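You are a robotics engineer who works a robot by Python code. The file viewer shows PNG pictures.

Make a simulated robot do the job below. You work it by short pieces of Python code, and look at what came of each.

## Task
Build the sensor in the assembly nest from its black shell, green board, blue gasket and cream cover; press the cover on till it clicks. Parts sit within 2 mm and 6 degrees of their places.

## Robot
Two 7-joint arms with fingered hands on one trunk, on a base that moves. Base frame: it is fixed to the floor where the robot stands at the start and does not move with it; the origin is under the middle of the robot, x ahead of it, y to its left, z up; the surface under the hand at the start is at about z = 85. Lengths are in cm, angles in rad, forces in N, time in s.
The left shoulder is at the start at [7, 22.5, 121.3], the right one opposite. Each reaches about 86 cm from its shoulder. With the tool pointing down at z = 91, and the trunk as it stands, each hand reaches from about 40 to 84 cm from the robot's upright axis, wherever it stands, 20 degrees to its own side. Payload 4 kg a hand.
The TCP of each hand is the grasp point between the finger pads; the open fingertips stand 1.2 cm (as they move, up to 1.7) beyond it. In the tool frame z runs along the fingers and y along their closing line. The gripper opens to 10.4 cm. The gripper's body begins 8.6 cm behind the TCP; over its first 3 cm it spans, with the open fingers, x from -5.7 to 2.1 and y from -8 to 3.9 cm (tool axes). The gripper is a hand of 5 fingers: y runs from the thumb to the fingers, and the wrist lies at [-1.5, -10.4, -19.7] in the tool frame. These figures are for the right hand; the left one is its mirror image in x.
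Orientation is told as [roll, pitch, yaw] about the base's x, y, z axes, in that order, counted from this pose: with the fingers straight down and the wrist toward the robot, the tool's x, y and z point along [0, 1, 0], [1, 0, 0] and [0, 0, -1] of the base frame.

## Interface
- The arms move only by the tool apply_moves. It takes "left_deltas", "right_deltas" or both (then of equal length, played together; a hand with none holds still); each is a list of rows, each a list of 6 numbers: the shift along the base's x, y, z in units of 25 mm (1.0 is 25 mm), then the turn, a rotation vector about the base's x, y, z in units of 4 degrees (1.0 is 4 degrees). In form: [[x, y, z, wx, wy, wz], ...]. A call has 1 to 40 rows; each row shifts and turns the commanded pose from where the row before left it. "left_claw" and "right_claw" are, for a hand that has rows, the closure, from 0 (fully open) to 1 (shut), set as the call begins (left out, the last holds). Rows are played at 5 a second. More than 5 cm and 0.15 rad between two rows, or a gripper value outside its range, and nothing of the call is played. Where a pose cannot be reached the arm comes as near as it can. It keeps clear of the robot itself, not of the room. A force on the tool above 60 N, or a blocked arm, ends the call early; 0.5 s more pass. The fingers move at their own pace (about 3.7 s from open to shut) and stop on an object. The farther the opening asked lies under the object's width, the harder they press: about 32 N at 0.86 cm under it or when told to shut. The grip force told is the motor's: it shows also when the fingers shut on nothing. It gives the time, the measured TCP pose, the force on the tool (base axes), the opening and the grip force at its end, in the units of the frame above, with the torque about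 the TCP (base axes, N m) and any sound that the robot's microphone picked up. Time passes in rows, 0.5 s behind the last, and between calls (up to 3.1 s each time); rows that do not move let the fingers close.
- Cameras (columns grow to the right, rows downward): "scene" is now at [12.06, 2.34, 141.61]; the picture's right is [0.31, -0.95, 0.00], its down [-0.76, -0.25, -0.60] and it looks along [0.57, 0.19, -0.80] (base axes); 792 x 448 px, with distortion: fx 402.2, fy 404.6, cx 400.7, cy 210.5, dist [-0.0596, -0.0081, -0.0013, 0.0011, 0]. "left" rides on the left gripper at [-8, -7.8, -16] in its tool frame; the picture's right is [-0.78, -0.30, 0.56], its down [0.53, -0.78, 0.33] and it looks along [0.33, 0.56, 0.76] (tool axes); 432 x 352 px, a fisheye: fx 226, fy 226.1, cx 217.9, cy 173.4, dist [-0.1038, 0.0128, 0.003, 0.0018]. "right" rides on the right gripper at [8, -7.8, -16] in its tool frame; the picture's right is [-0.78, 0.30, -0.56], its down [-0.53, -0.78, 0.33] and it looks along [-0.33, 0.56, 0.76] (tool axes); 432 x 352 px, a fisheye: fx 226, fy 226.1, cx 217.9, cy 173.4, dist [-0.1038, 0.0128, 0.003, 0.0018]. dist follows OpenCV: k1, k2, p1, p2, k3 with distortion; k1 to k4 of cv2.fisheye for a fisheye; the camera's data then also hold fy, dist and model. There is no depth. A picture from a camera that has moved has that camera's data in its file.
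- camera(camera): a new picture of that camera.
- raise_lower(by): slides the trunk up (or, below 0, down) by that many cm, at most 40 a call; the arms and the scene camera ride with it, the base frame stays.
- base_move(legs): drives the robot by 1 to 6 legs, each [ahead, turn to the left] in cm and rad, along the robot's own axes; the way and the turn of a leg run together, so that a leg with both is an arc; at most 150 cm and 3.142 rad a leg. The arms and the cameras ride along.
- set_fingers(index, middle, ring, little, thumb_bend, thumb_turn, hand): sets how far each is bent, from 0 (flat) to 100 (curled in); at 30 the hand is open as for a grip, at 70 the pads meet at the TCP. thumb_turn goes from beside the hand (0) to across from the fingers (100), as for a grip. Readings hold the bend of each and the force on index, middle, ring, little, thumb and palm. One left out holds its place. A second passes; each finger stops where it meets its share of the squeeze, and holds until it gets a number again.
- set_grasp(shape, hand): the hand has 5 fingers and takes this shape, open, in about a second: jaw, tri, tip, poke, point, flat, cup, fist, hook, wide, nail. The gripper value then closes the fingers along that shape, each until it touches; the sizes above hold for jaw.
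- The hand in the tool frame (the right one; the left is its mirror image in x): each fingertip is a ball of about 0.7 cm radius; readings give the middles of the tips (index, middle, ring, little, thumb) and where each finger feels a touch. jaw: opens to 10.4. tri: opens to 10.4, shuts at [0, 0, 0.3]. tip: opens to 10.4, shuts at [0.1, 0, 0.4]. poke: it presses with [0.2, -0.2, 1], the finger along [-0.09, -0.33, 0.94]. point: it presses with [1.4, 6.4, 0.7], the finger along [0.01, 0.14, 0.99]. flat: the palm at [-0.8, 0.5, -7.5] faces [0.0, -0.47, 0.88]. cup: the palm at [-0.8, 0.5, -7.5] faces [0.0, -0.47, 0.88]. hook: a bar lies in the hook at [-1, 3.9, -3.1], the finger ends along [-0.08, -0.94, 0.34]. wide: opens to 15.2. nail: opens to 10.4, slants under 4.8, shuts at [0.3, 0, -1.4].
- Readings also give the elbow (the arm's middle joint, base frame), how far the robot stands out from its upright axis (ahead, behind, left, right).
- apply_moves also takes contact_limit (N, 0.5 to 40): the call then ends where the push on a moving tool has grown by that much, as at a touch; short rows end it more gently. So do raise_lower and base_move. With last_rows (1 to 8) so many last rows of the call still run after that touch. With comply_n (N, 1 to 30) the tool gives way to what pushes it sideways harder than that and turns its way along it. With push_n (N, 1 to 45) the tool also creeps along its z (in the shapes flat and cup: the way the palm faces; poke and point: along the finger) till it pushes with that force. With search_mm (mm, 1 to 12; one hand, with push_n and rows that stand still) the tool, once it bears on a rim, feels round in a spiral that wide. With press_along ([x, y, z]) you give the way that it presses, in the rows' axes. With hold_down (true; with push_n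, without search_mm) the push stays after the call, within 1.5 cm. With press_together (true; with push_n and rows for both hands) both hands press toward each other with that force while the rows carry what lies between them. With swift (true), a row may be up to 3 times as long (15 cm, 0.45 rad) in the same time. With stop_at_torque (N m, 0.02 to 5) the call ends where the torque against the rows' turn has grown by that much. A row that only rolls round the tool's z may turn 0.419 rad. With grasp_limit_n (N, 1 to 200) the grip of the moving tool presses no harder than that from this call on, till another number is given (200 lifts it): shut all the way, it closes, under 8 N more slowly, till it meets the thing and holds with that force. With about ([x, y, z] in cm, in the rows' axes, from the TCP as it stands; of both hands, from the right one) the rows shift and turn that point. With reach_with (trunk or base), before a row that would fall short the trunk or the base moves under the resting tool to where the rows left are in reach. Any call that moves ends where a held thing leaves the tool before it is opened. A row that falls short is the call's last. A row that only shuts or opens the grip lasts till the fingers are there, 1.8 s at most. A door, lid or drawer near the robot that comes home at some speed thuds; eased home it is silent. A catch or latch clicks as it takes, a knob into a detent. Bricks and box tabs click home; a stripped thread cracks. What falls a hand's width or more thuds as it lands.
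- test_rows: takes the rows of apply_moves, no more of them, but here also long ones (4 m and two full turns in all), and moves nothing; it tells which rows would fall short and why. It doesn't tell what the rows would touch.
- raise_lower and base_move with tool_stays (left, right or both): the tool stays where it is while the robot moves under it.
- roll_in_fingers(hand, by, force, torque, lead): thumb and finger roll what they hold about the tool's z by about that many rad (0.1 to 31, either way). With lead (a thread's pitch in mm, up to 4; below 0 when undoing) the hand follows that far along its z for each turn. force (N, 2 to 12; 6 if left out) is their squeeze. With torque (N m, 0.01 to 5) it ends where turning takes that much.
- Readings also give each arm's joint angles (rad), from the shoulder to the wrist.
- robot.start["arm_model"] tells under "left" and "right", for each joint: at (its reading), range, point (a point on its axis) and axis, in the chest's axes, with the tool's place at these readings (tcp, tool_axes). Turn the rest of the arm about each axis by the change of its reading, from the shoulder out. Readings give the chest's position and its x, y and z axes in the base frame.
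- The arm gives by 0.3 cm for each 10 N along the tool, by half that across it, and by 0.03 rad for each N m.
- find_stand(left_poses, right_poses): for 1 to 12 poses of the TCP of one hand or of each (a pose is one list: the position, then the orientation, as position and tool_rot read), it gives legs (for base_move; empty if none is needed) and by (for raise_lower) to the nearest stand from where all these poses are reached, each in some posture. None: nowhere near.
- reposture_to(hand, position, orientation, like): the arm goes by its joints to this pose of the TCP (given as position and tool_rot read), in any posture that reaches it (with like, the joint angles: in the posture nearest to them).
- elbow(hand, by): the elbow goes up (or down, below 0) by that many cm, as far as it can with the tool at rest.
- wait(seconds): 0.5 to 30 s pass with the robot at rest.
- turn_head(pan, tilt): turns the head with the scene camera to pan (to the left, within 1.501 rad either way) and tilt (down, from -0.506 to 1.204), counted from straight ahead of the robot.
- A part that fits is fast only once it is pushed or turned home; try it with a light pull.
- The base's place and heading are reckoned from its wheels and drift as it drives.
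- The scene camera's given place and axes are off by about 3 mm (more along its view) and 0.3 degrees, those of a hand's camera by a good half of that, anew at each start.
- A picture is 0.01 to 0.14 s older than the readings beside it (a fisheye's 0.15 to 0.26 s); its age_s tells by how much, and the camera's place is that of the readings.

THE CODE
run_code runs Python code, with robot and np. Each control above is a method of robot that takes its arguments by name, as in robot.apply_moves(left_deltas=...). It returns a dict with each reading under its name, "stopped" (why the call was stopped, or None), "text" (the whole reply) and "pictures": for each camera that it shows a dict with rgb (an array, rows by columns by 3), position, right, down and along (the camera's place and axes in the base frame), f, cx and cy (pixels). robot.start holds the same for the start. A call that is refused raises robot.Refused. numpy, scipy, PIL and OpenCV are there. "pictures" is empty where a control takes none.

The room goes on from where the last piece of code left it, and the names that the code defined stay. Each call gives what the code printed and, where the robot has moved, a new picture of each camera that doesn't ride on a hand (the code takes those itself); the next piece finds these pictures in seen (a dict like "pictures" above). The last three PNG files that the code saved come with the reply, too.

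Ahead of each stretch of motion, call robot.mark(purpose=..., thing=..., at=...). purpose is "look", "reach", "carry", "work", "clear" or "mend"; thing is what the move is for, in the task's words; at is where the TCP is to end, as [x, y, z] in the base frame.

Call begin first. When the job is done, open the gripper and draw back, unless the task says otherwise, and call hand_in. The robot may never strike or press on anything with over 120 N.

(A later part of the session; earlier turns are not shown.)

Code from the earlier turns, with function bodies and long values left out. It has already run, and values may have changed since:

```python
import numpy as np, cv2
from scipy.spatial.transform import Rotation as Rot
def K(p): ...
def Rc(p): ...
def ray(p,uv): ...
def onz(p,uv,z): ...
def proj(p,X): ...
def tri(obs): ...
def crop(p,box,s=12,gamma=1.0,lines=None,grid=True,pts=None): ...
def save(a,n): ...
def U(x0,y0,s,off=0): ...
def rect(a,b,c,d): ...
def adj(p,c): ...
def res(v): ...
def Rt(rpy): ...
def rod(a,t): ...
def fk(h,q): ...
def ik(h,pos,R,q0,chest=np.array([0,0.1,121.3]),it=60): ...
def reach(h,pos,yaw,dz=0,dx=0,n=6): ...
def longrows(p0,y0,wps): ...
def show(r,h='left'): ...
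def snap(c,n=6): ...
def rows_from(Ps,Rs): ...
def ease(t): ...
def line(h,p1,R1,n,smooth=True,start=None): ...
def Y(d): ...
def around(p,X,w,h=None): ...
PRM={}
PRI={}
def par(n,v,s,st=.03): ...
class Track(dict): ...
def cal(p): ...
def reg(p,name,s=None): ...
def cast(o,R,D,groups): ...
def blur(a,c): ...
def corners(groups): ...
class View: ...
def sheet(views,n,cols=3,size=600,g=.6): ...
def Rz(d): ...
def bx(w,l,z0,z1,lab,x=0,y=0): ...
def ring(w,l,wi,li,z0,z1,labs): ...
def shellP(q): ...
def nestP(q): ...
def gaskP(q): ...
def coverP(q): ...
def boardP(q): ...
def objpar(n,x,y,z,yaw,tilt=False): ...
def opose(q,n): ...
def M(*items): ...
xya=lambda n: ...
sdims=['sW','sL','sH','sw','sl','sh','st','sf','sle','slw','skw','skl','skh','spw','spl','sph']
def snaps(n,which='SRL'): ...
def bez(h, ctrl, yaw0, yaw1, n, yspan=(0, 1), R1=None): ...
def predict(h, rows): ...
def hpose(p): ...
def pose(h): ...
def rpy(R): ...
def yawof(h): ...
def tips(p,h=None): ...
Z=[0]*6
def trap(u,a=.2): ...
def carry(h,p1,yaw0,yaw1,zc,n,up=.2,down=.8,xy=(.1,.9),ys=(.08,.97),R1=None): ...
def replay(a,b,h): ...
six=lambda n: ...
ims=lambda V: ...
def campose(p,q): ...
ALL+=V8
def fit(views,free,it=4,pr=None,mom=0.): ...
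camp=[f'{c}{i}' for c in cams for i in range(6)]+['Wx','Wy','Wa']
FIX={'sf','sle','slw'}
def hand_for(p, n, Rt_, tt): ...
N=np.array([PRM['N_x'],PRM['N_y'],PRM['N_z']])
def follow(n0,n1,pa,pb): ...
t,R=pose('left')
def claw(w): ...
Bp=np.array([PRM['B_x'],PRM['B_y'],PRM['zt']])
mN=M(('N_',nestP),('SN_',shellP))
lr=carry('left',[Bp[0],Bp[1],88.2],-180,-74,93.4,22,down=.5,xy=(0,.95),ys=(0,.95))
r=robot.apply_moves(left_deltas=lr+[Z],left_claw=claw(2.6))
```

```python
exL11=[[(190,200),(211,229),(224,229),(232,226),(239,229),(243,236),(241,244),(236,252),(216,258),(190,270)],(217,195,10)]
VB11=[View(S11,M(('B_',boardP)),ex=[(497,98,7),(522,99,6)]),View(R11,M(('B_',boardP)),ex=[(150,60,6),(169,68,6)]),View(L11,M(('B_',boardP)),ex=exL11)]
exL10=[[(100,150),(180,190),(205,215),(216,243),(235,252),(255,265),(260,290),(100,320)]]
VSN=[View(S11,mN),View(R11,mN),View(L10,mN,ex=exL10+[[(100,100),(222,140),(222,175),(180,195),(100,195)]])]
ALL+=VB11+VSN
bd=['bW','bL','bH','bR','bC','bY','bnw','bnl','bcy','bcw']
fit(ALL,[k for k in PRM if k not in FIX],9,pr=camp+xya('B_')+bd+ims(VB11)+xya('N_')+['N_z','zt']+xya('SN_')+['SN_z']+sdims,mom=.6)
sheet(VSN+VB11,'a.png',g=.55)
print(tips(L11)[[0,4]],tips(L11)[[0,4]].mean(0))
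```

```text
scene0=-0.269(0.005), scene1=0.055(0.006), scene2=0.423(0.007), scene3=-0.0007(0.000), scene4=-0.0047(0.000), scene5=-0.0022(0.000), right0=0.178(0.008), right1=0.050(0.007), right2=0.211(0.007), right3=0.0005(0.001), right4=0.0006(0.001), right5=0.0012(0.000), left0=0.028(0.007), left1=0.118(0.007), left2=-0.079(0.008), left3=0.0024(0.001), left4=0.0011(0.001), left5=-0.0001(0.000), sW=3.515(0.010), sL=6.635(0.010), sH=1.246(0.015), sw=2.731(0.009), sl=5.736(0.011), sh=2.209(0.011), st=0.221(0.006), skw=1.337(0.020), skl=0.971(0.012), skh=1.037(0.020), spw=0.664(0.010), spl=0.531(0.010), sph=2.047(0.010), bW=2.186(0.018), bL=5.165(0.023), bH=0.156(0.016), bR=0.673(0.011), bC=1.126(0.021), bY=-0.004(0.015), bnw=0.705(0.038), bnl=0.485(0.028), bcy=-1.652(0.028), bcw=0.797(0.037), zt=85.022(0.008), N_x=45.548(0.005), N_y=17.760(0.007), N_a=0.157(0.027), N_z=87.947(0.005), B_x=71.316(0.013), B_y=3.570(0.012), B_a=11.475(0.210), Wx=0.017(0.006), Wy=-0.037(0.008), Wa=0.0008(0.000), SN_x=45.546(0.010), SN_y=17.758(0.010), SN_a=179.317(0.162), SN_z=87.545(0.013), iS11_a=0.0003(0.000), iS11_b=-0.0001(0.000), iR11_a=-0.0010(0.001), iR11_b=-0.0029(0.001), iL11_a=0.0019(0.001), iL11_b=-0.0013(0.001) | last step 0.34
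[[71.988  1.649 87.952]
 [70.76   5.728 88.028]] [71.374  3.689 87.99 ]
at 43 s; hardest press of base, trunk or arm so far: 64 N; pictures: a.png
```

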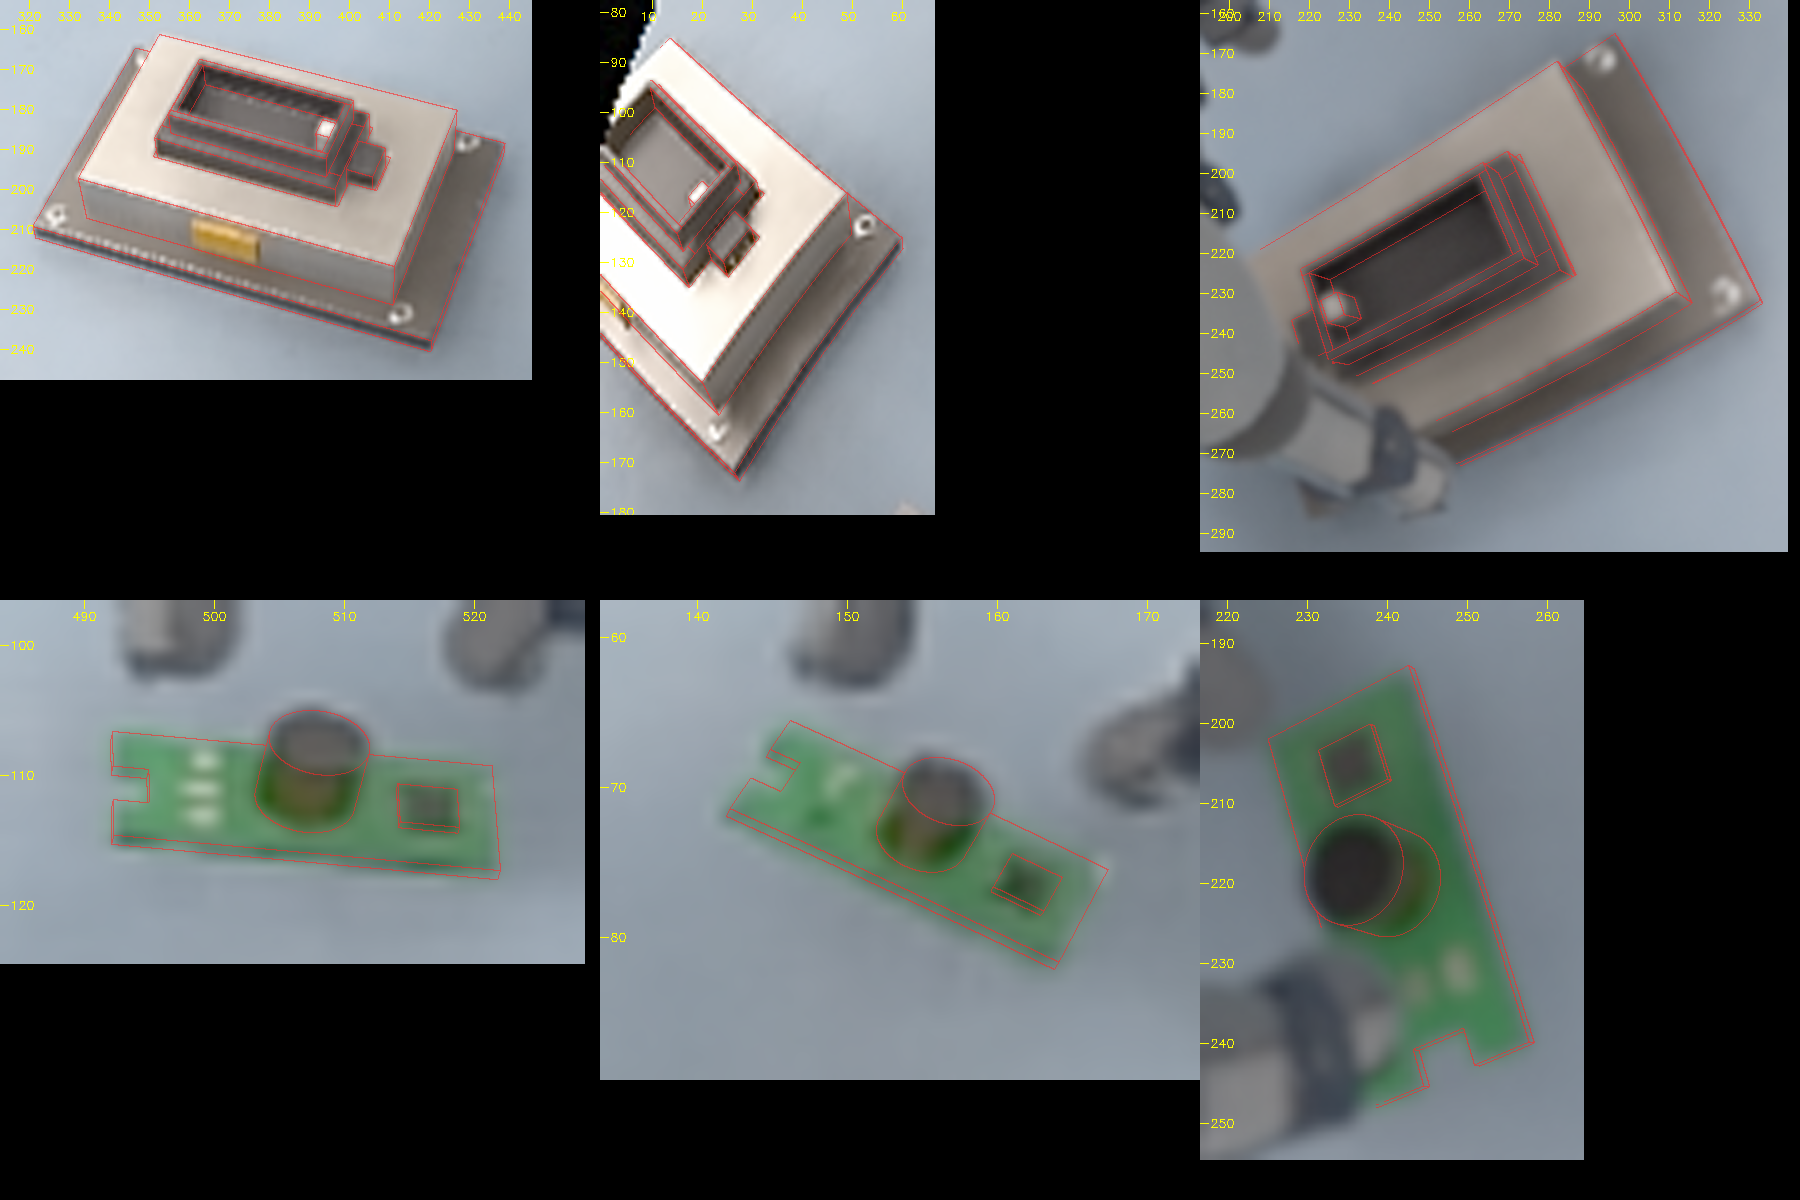

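```python
lr=line('left',[71.32,3.53,86.65],Y(-74),4)+[[0,0,-.08/2.5,0,0,0]]*6
r=robot.apply_moves(left_deltas=lr,contact_limit=2); show(r)
snaps(12); print(hpose(L12)[0],rpy(hpose(L12)[1]),tips(L12)[[0,4]])
save(np.hstack([crop(cal(p),around(p,Bp+[0,0,1],w),s_,.6,pts=tips(L12)[[0,4]]) for p,w,s_ in ((S12,50,12),(R12,50,12),(L12,75,8))]),'c.png')
sheet([View(p,M(('B_',boardP))) for p in (S12,R12,L12)],'a.png',g=.55)
```

```text
t 45.1 stop: stopped in row 9 (left hand): the force on the tool changed by as much as was asked; the commanded pose now lies on the row's line, as far along as the tool got
   position [71.15, 3.37, 86.53]
   tool_rot [0.008, 0.005, -1.29]
   ft_force [-0.3, 1.2, 0.8]
   torque [-0.01, 0.03, -0.04]
   gripper_width 2.46
   gripper_force 0.2
   finger forces [0.3, 0.1, 0.0, 0.0, 0.1, 0.0]
   fingertips [[0.05, 2.03, 0.42], [0.88, -0.37, -4.72], [2.47, -0.7, -5.52], [3.64, -0.78, -6.25], [0.0, -2.23, 0.33]]
   joint angles [1.517, 0.024, -1.717, 0.361, 2.26, -1.133, -1.126]
  + left_touch [[-0.29, 2.28, 1.33], None, None, None, None]
  + left joints allow a turn about the tool's z of [0.0, -2.269]
  + hardest press of base, trunk or arm so far 64 N
  + stops so far 1
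  + stopped in row 9 (left hand) the force on the tool changed by as much as was asked; the commanded pose now lies on the row's line, as far along as the tool got
   chest [0.01, 0.01, 111.35]
[71.347  3.464 86.419] [  0.32    0.262 -73.929] [[71.958  1.529 85.99 ]
 [70.731  5.608 86.1  ]]
at 45 s; hardest press of base, trunk or arm so far: 64 N; pictures: scene, c.png, a.png
```

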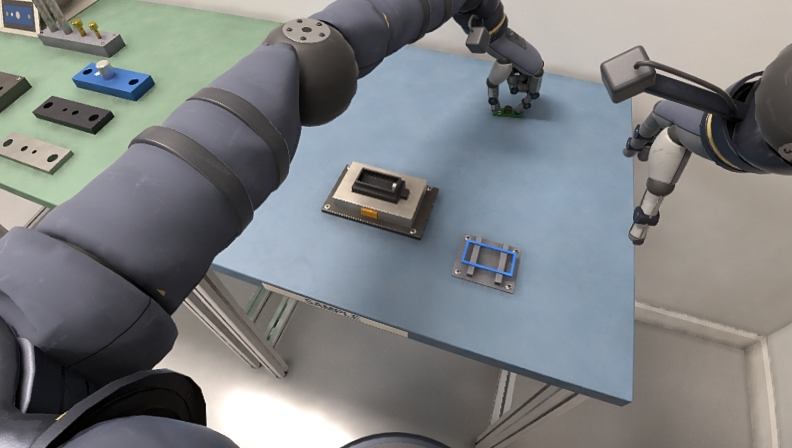

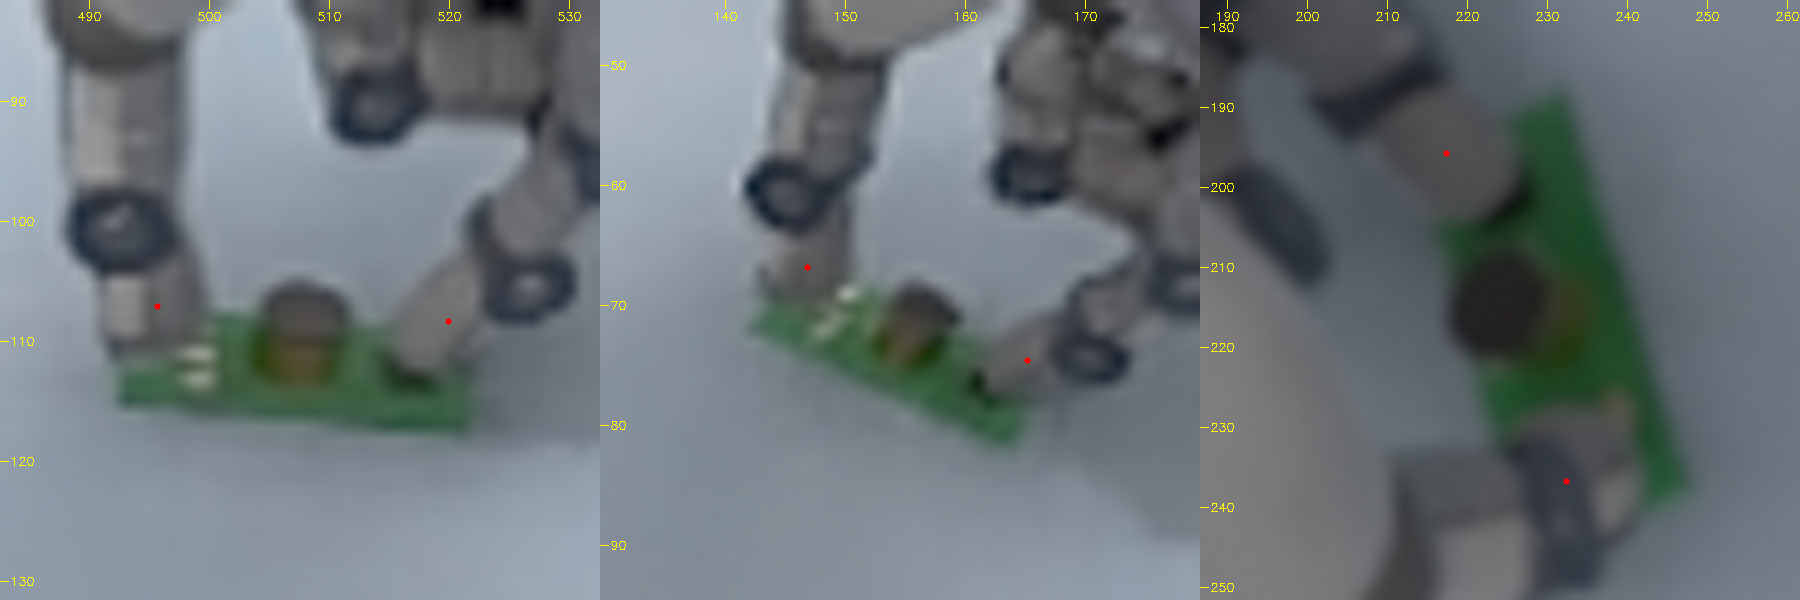

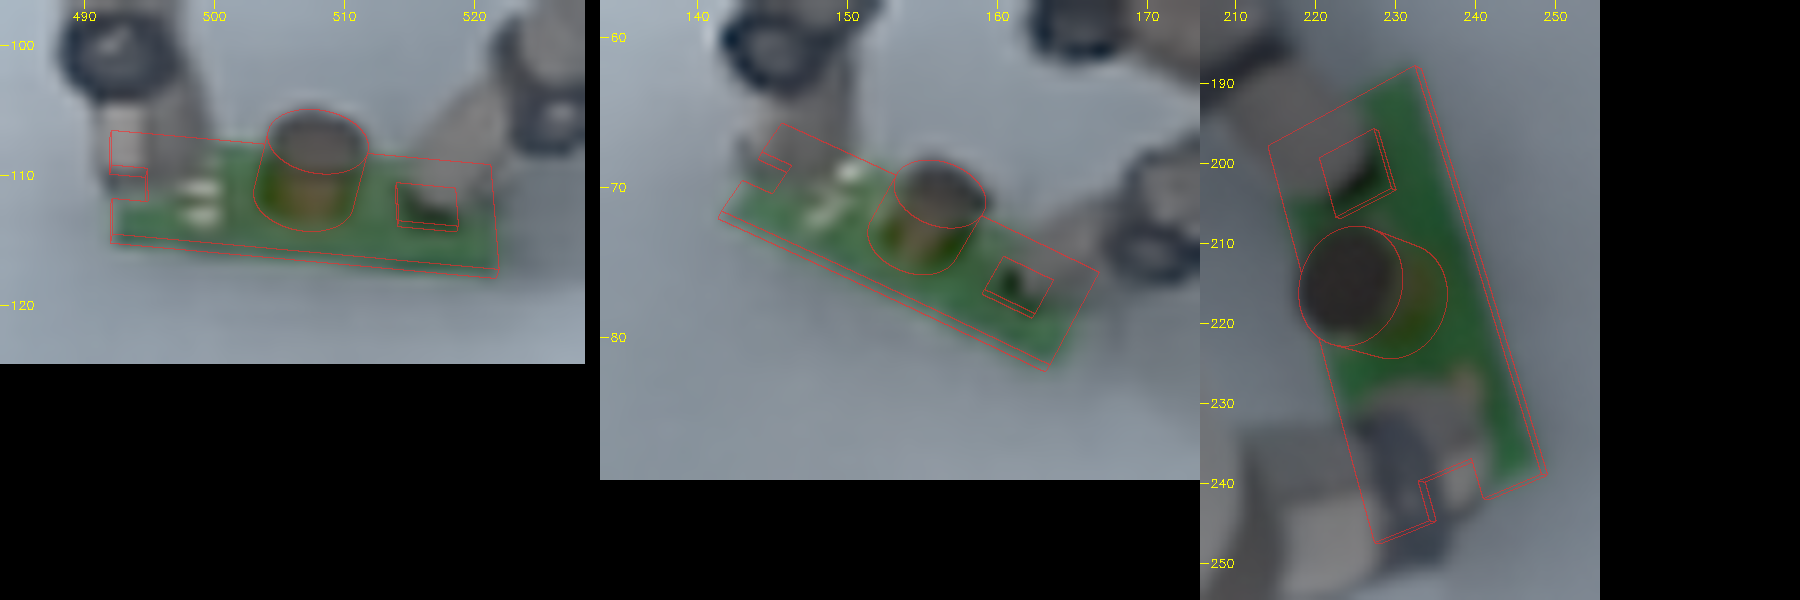

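```python
Rg=Y(-74)@Rot.from_euler('x',-2.2,degrees=True).as_matrix()
print(Rg@[0,-1.4,0])
lr=line('left',[71.32,3.54,86.39],Rg,1)+[Z]*7
r=robot.apply_moves(left_deltas=lr,left_claw=1.0,grasp_limit_n=5); show(r)
snaps(13); print(hpose(L13)[0],rpy(hpose(L13)[1]),tips(L13)[[0,4]])
save(np.hstack([crop(cal(p),around(p,Bp+[0,0,1],w),s_,.6,pts=tips(L13)[[0,4]]) for p,w,s_ in ((S13,50,12),(R13,50,12),(L13,75,8))]),'c.png')
sheet([View(p,M(('B_',boardP))) for p in (S13,R13,L13)],'a.png',g=.55)
```

```text
[-0.386  1.345 -0.054]
t 46.8 stop: None
   position [71.22, 3.45, 86.38]
   tool_rot [0.001, -0.036, -1.292]
   ft_force [-0.9, 0.5, 2.4]
   torque [0.01, 0.01, -0.04]
   gripper_width 0.83
   gripper_force 2.8
   finger forces [3.7, 0.1, 0.0, 0.1, 4.6, 0.0]
   fingertips [[-0.1, 1.21, 0.4], [0.96, -0.32, -5.35], [2.5, -0.58, -6.17], [3.67, -0.69, -6.67], [0.05, -1.39, 0.23]]
   joint angles [1.508, 0.061, -1.691, 0.408, 2.274, -1.108, -1.134]
  + left_mean force [0.04, -0.23, 1.54]
  + left_touch [[0.06, 0.65, 0.34], None, None, None, [0.03, -0.9, 0.54]]
  + right_mean force [0.08, 0.19, 0.12]
  + left joints allow a turn about the tool's z of [0.0, -2.269]
  + hardest press of base, trunk or arm so far 64 N
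  + stops so far 1
   chest [0.0, 0.01, 111.36]
[71.268  3.494 86.532] [ -0.056  -2.263 -74.038] [[71.508  2.288 86.18 ]
 [70.937  4.834 86.247]]
at 47 s; hardest press of base, trunk or arm so far: 64 N; pictures: scene, c.png, a.png
```

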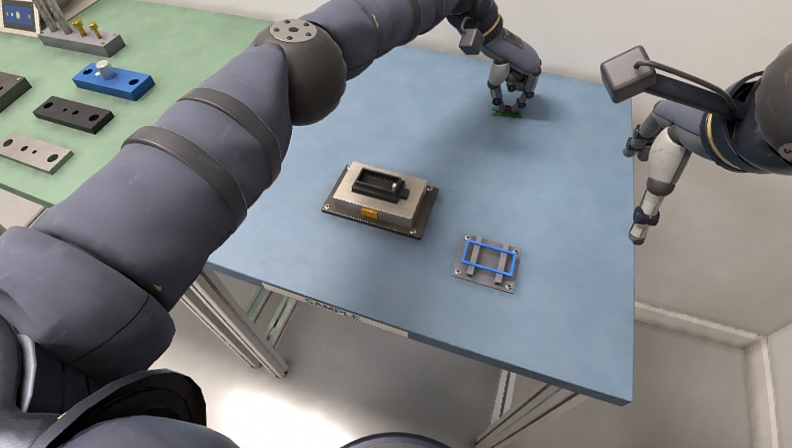

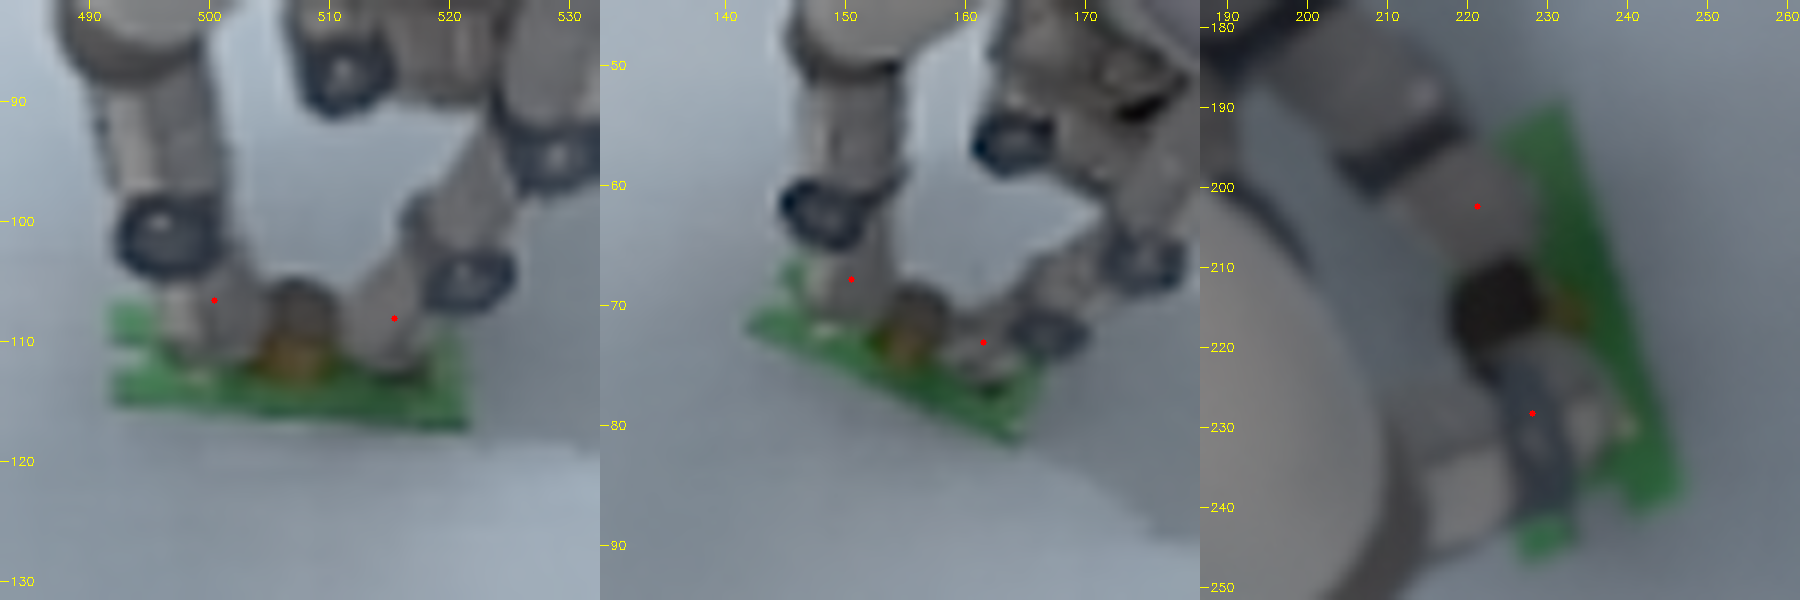

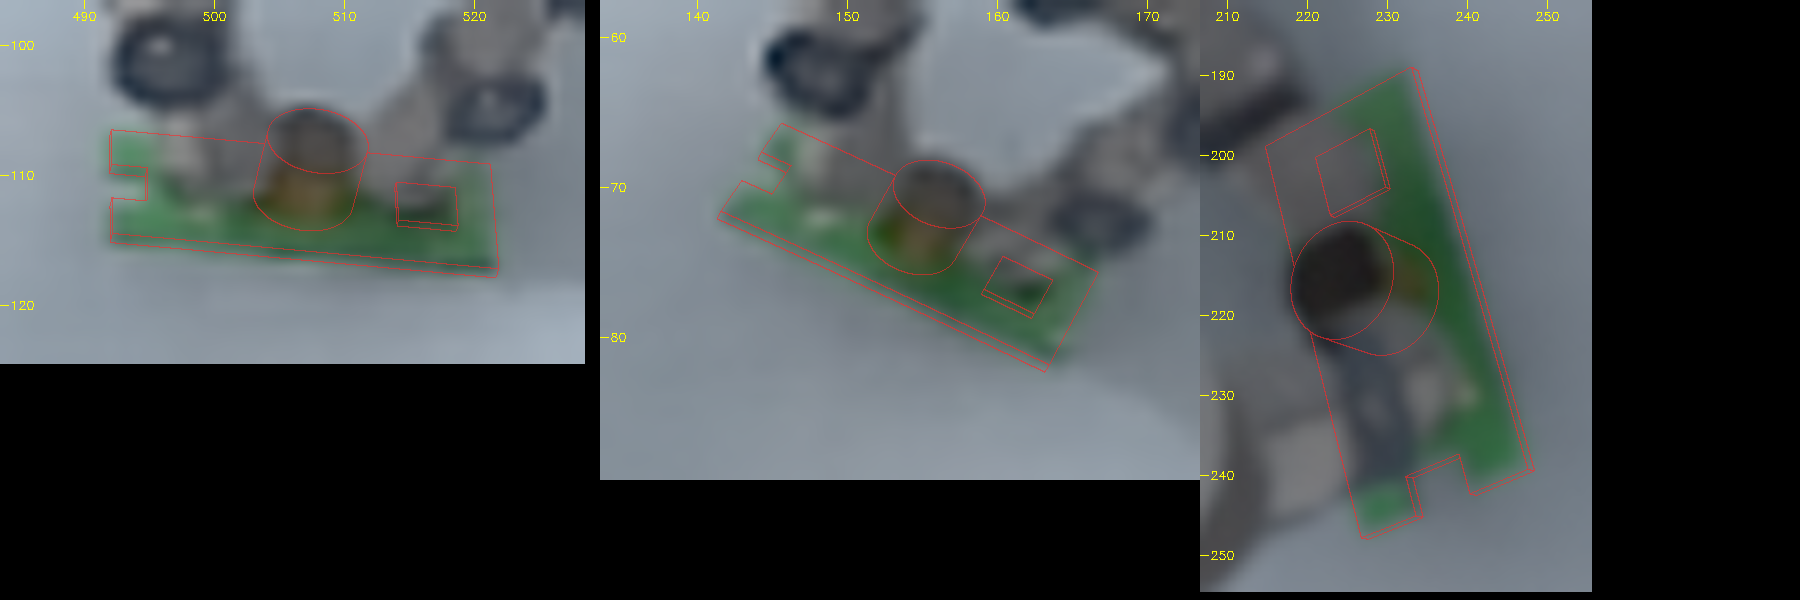

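```python
robot.mark(purpose='carry',thing='green board',at=[45.55,17.76,90.25])
r=robot.apply_moves(left_deltas=[[0,0,d/2.5,0,0,0] for d in(.3,.6,.6)]+[Z]); show(r)
snaps(14); print(hpose(L14)[0],rpy(hpose(L14)[1]),tips(L14)[[0,4]])
follow('B_','B14_',L13,L14)
sheet([View(p,M(('B14_',boardP))) for p in (S14,R14,L14)],'a.png',g=.55)
```

```text
t 47.9 stop: None
   position [71.22, 3.35, 87.87]
   tool_rot [0.001, -0.036, -1.292]
   ft_force [-0.7, -0.7, -0.1]
   torque [0.02, -0.01, 0.0]
   gripper_width 0.79
   gripper_force 3.2
   finger forces [3.2, 0.0, 0.0, 0.0, 3.4, 0.0]
   fingertips [[-0.1, 1.21, 0.4], [0.93, -0.4, -5.31], [2.5, -0.58, -6.17], [3.67, -0.69, -6.67], [0.05, -1.39, 0.23]]
   joint angles [1.531, 0.075, -1.686, 0.438, 2.264, -1.117, -1.107]
  + left_touch [[-0.03, 0.77, 0.43], None, None, None, [-0.02, -0.7, 0.37]]
  + left joints allow a turn about the tool's z of [0.0, -2.269]
  + hardest press of base, trunk or arm so far 64 N
  + stops so far 1
   chest [0.03, 0.01, 111.35]
[71.162  3.393 87.86 ] [ -0.072  -2.196 -73.906] [[71.405  2.189 87.507]
 [70.828  4.733 87.577]]
expected [71.209  3.471 86.35 ] [ 0.066  0.021 11.607]
at 48 s; hardest press of base, trunk or arm so far: 64 N; pictures: scene, a.png
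```

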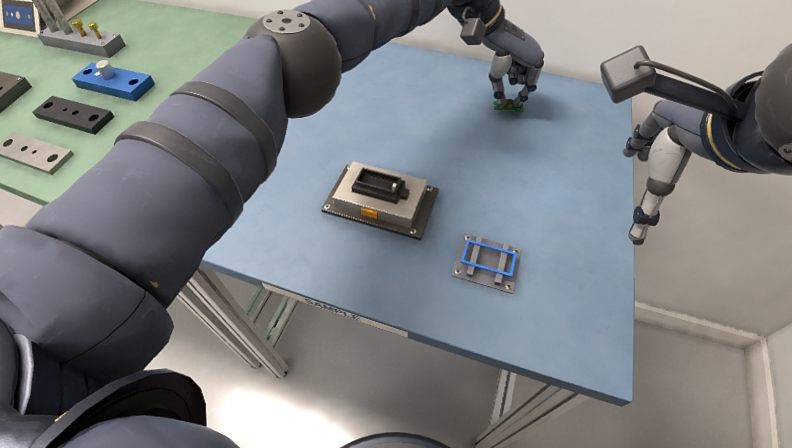

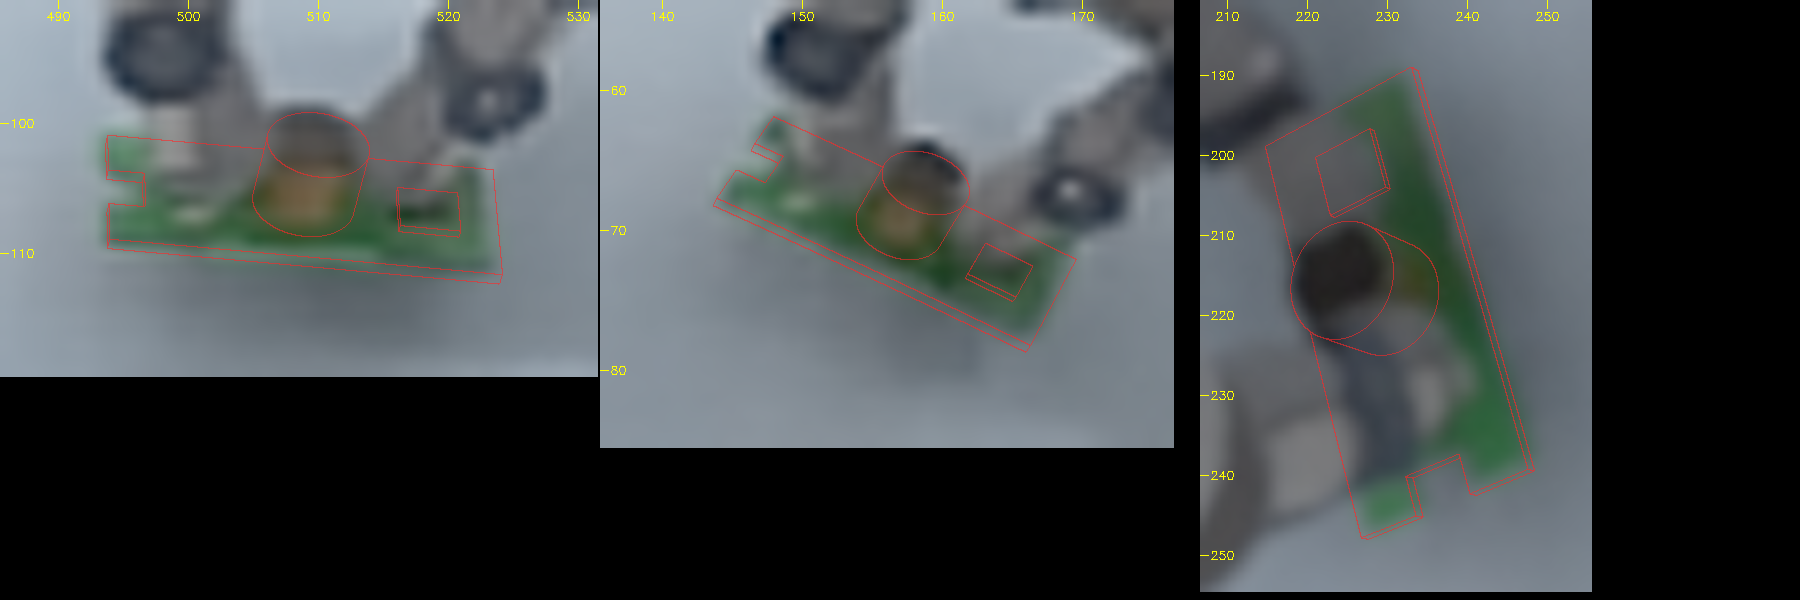

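```python
SNp=opose(PRM,'SN_')[1]; SNa=PRM['SN_a']
p1,R1_=hand_for(L14,'B14_',Rz(SNa),SNp+[0,0,2.2+.6]); print(p1,rpy(R1_))
lr=carry('left',p1,-74,rpy(R1_)[2],92.8,34,up=.3,down=.8,xy=(0,.85),ys=(0,.98),R1=R1_)
print(np.abs(lr).max(0)); print(predict('left',lr)[::2]); print(robot.test_rows(left_deltas=lr+[[0,0,-.7,0,0,0]])['text'])
```

```text
[45.609 17.823 91.855] [-0.056 -2.263 93.804]
[0.53  0.299 0.288 0.001 0.001 1.573]
[[ 39.984  24.347 109.951  -1.09    0.   ]
 [ 39.694  27.438 111.098  -0.994   0.   ]
 [ 38.867  31.096 113.343  -0.85    0.   ]
 [ 37.507  33.913 117.049  -0.683   0.   ]
 [ 35.81   34.721 122.034  -0.537   0.   ]
 [ 33.983  33.238 127.168  -0.445   0.   ]
 [ 32.477  31.966 130.19   -0.509   0.   ]
 [ 31.558  31.828 131.438  -0.679   0.   ]
 [ 30.91   31.265 132.449  -0.841   0.   ]
 [ 30.484  30.348 133.273  -0.98    0.   ]
 [ 30.276  29.318 133.832  -1.095   0.   ]
 [ 30.284  28.342 134.096  -1.191   0.   ]
 [ 30.508  27.498 134.067  -1.271   0.   ]
 [ 30.945  26.784 133.754  -1.34    0.   ]
 [ 31.537  26.222 133.208  -1.389   0.   ]
 [ 32.102  25.821 132.623  -1.415   0.   ]
 [ 32.402  25.656 132.289  -1.421   0.   ]]
every row is in reach
left fingertips at the last pose, as now bent (base frame): [[45.7, 19.1, 89.8], [44.8, 17.2, 95.4], [43.2, 16.9, 96.2], [42.1, 16.7, 96.8], [45.7, 16.6, 89.8]]
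at 48 s; hardest press of base, trunk or arm so far: 64 N; pictures: scene
```

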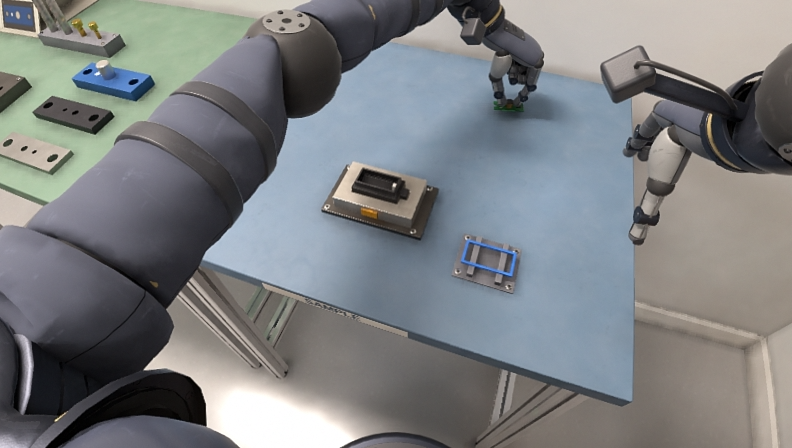

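```python
r=robot.apply_moves(left_deltas=lr+[Z]); show(r); print(r['left_elbow'],r['right_elbow'])
snaps(15); print(hpose(L15)[0],rpy(hpose(L15)[1]))
follow('B14_','B15_',L14,L15)
m15=M(('N_',nestP),('SN_',shellP),('B15_',boardP))
sheet([View(p,m15,roi=M(('SN_',shellP),('B15_',boardP))) for p in (S15,R15,L15)],'a.png',g=.55)
save(np.hstack([crop(p,around(p,N+[0,0,2],w),s_,.55) for p,w,s_ in ((S15,100,6),(R15,100,6),(L15,150,4))]),'c.png')
save(crop(L15,(180,165,290,275),10,.55),'b.png')
```

```text
t 54.9 stop: None
   position [45.68, 18.0, 91.85]
   tool_rot [0.001, -0.04, 1.632]
   ft_force [0.2, 0.3, -0.1]
   torque [-0.01, 0.0, 0.01]
   gripper_width 0.71
   gripper_force 2.9
   finger forces [3.2, 0.0, 0.1, 0.0, 3.0, 0.1]
   fingertips [[-0.1, 1.21, 0.4], [0.91, -0.26, -5.38], [2.5, -0.58, -6.17], [3.69, -0.72, -6.65], [0.05, -1.39, 0.23]]
   joint angles [2.077, 0.34, -2.18, 1.871, 1.803, -1.733, 2.93]
  + left_touch [[0.02, 0.67, 0.41], None, None, None, [0.08, -0.61, 0.4]]
  + left joints allow a turn about the tool's z of [2.443, -0.349]
  + hardest press of base, trunk or arm so far 64 N
  + stops so far 1
   chest [0.02, 0.02, 111.36]
[35.21, 32.21, 125.7] [32.99, -43.1, 109.6]
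[45.831 18.15  91.938] [-0.124 -2.301 93.531]
expected [45.77  18.087 90.428] [ -0.043   0.064 179.042]
at 55 s; hardest press of base, trunk or arm so far: 64 N; pictures: scene, a.png, c.png, b.png
```

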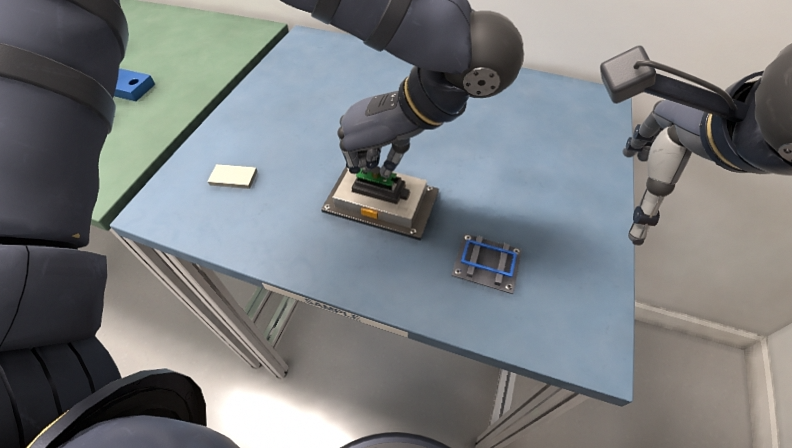

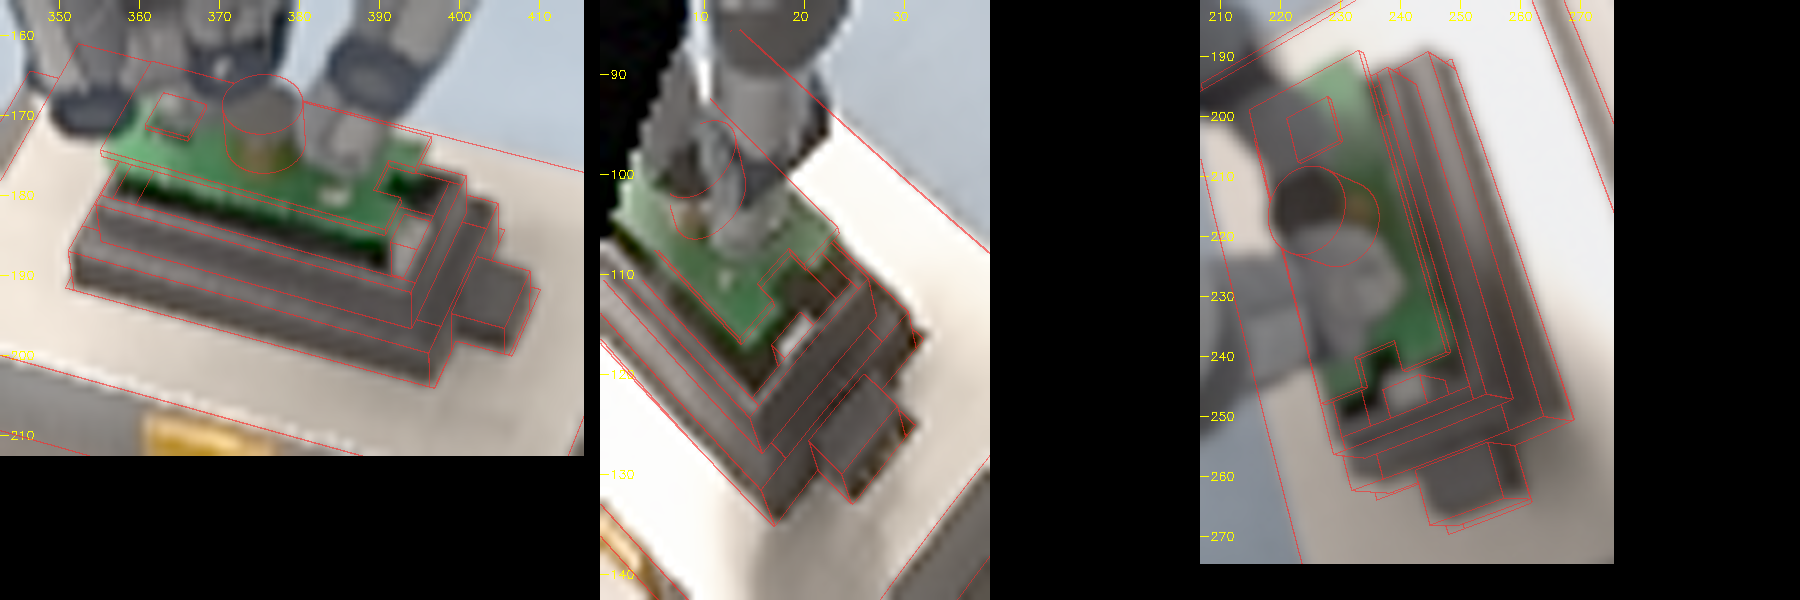

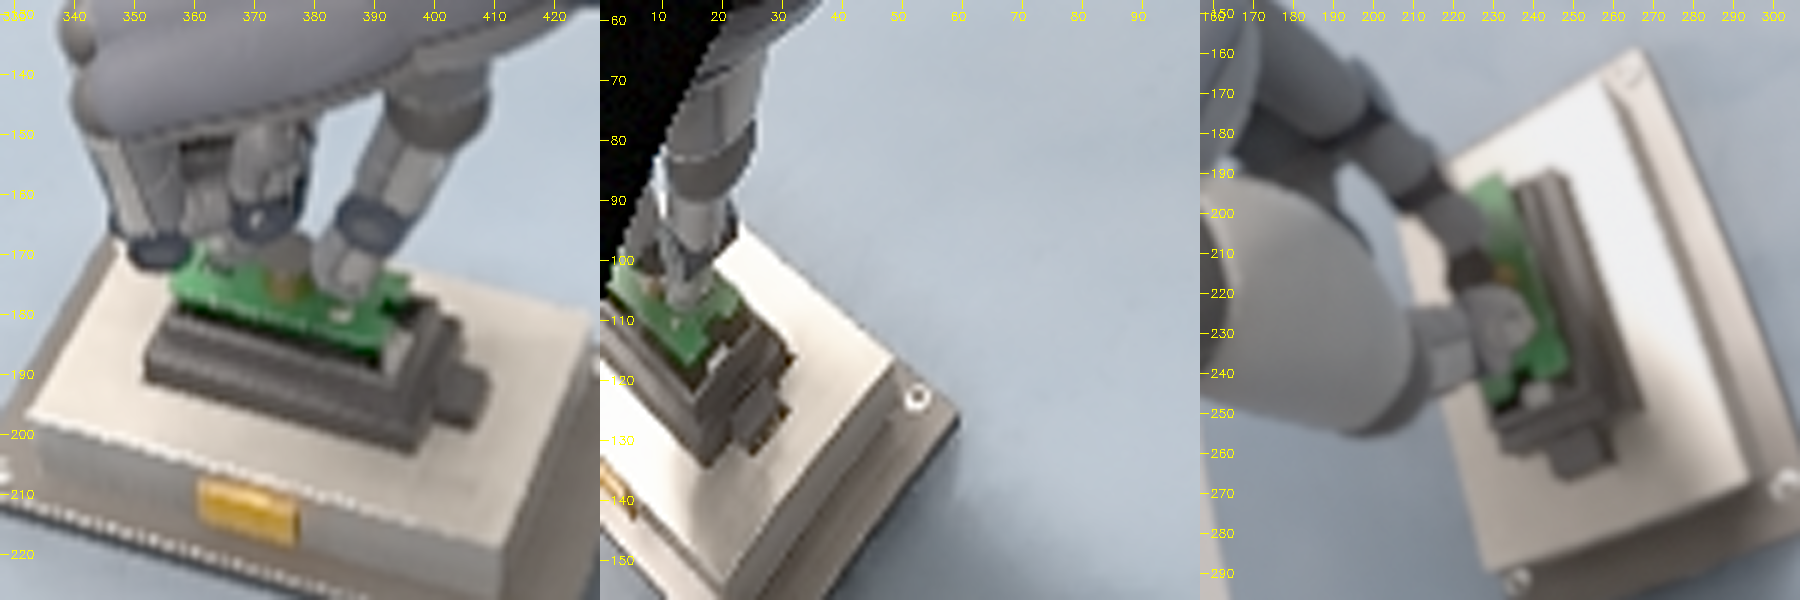

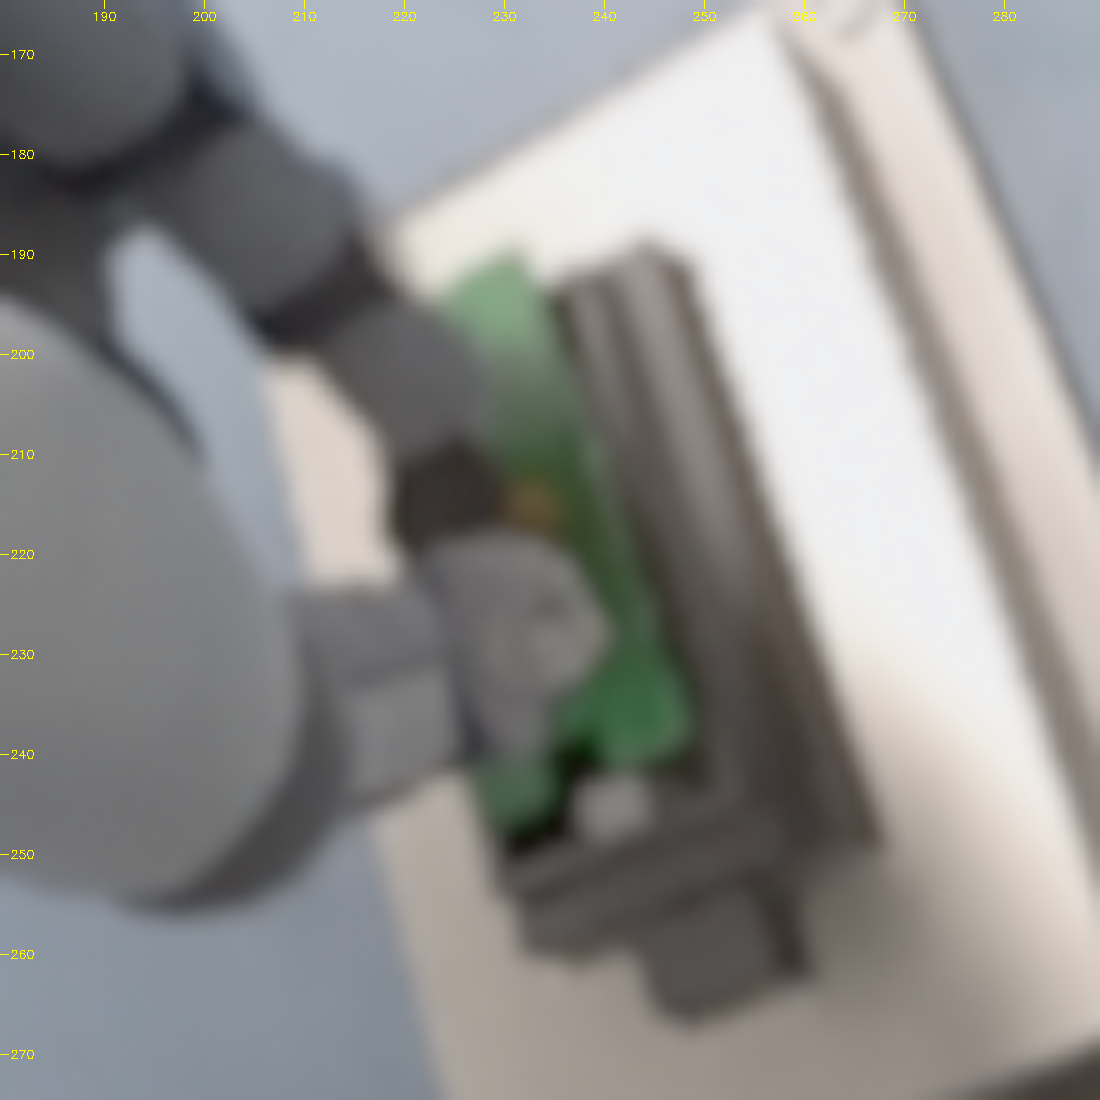

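```python
exL=[[(140,120),(200,160),(217,180),(222,192),(229,198),(230,207),(224,210),(217,211),(217,218),(228,216),(237,219),(242,228),(238,236),(235,241),(226,244),(216,248),(202,258),(140,270)]]
exS=[[(335,100),(430,100),(412,150),(398,168),(391,173),(389,178),(383,179),(378,173),(378,168),(369,169),(367,173),(361,172),(358,174),(348,174),(344,165)]]
exR=[[(0,40),(30,40),(25,96),(20,104),(18,109),(12,110),(9,103),(0,104)]]
def loosen(p,s=.004):
    for k in('_a','_b'): PRI[p['id']+k]=(0,s)
for p in (L15,R15): loosen(p)
PRI['B15_r']=(0,2.);PRI['B15_p']=(0,3.)
V15=[View(S15,m15,ex=exS),View(R15,m15,ex=exR),View(L15,m15,ex=exL)]
V15s=[View(v.p,m15,ex=e,roi=M(('SN_',shellP),('B15_',boardP))) for v,e in zip(V15,(exS,exR,exL))]
fr=six('B15_')+ims(V15)+xya('SN_')+['SN_z']
fit(V15+VSN,fr,12,pr=fr,mom=.5)
fr=six('B15_')+ims(V15)
fit(V15s,fr,12,pr=fr,mom=.5)
sheet(V15s,'a.png',g=.55,size=640)
```

```text
B15_x=45.663(0.021), B15_y=18.071(0.025), B15_z=90.336(0.033), B15_a=181.051(0.662), B15_r=-1.454(0.816), B15_p=1.068(1.755), iS15_a=0.0003(0.000), iS15_b=-0.0003(0.000), iR15_a=-0.0001(0.000), iR15_b=-0.0034(0.000), iL15_a=-0.0037(0.000), iL15_b=-0.0001(0.000), SN_x=45.549(0.007), SN_y=17.760(0.007), SN_a=179.303(0.137), SN_z=87.551(0.009) | last step 0.16
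B15_x=45.664(0.015), B15_y=18.068(0.020), B15_z=90.335(0.022), B15_a=181.123(0.439), B15_r=-1.391(0.548), B15_p=0.622(1.155), iS15_a=0.0001(0.000), iS15_b=-0.0004(0.000), iR15_a=0.0009(0.000), iR15_b=-0.0032(0.000), iL15_a=-0.0049(0.000), iL15_b=0.0003(0.000) | last step 0.14
at 55 s; hardest press of base, trunk or arm so far: 64 N; pictures: a.png
```

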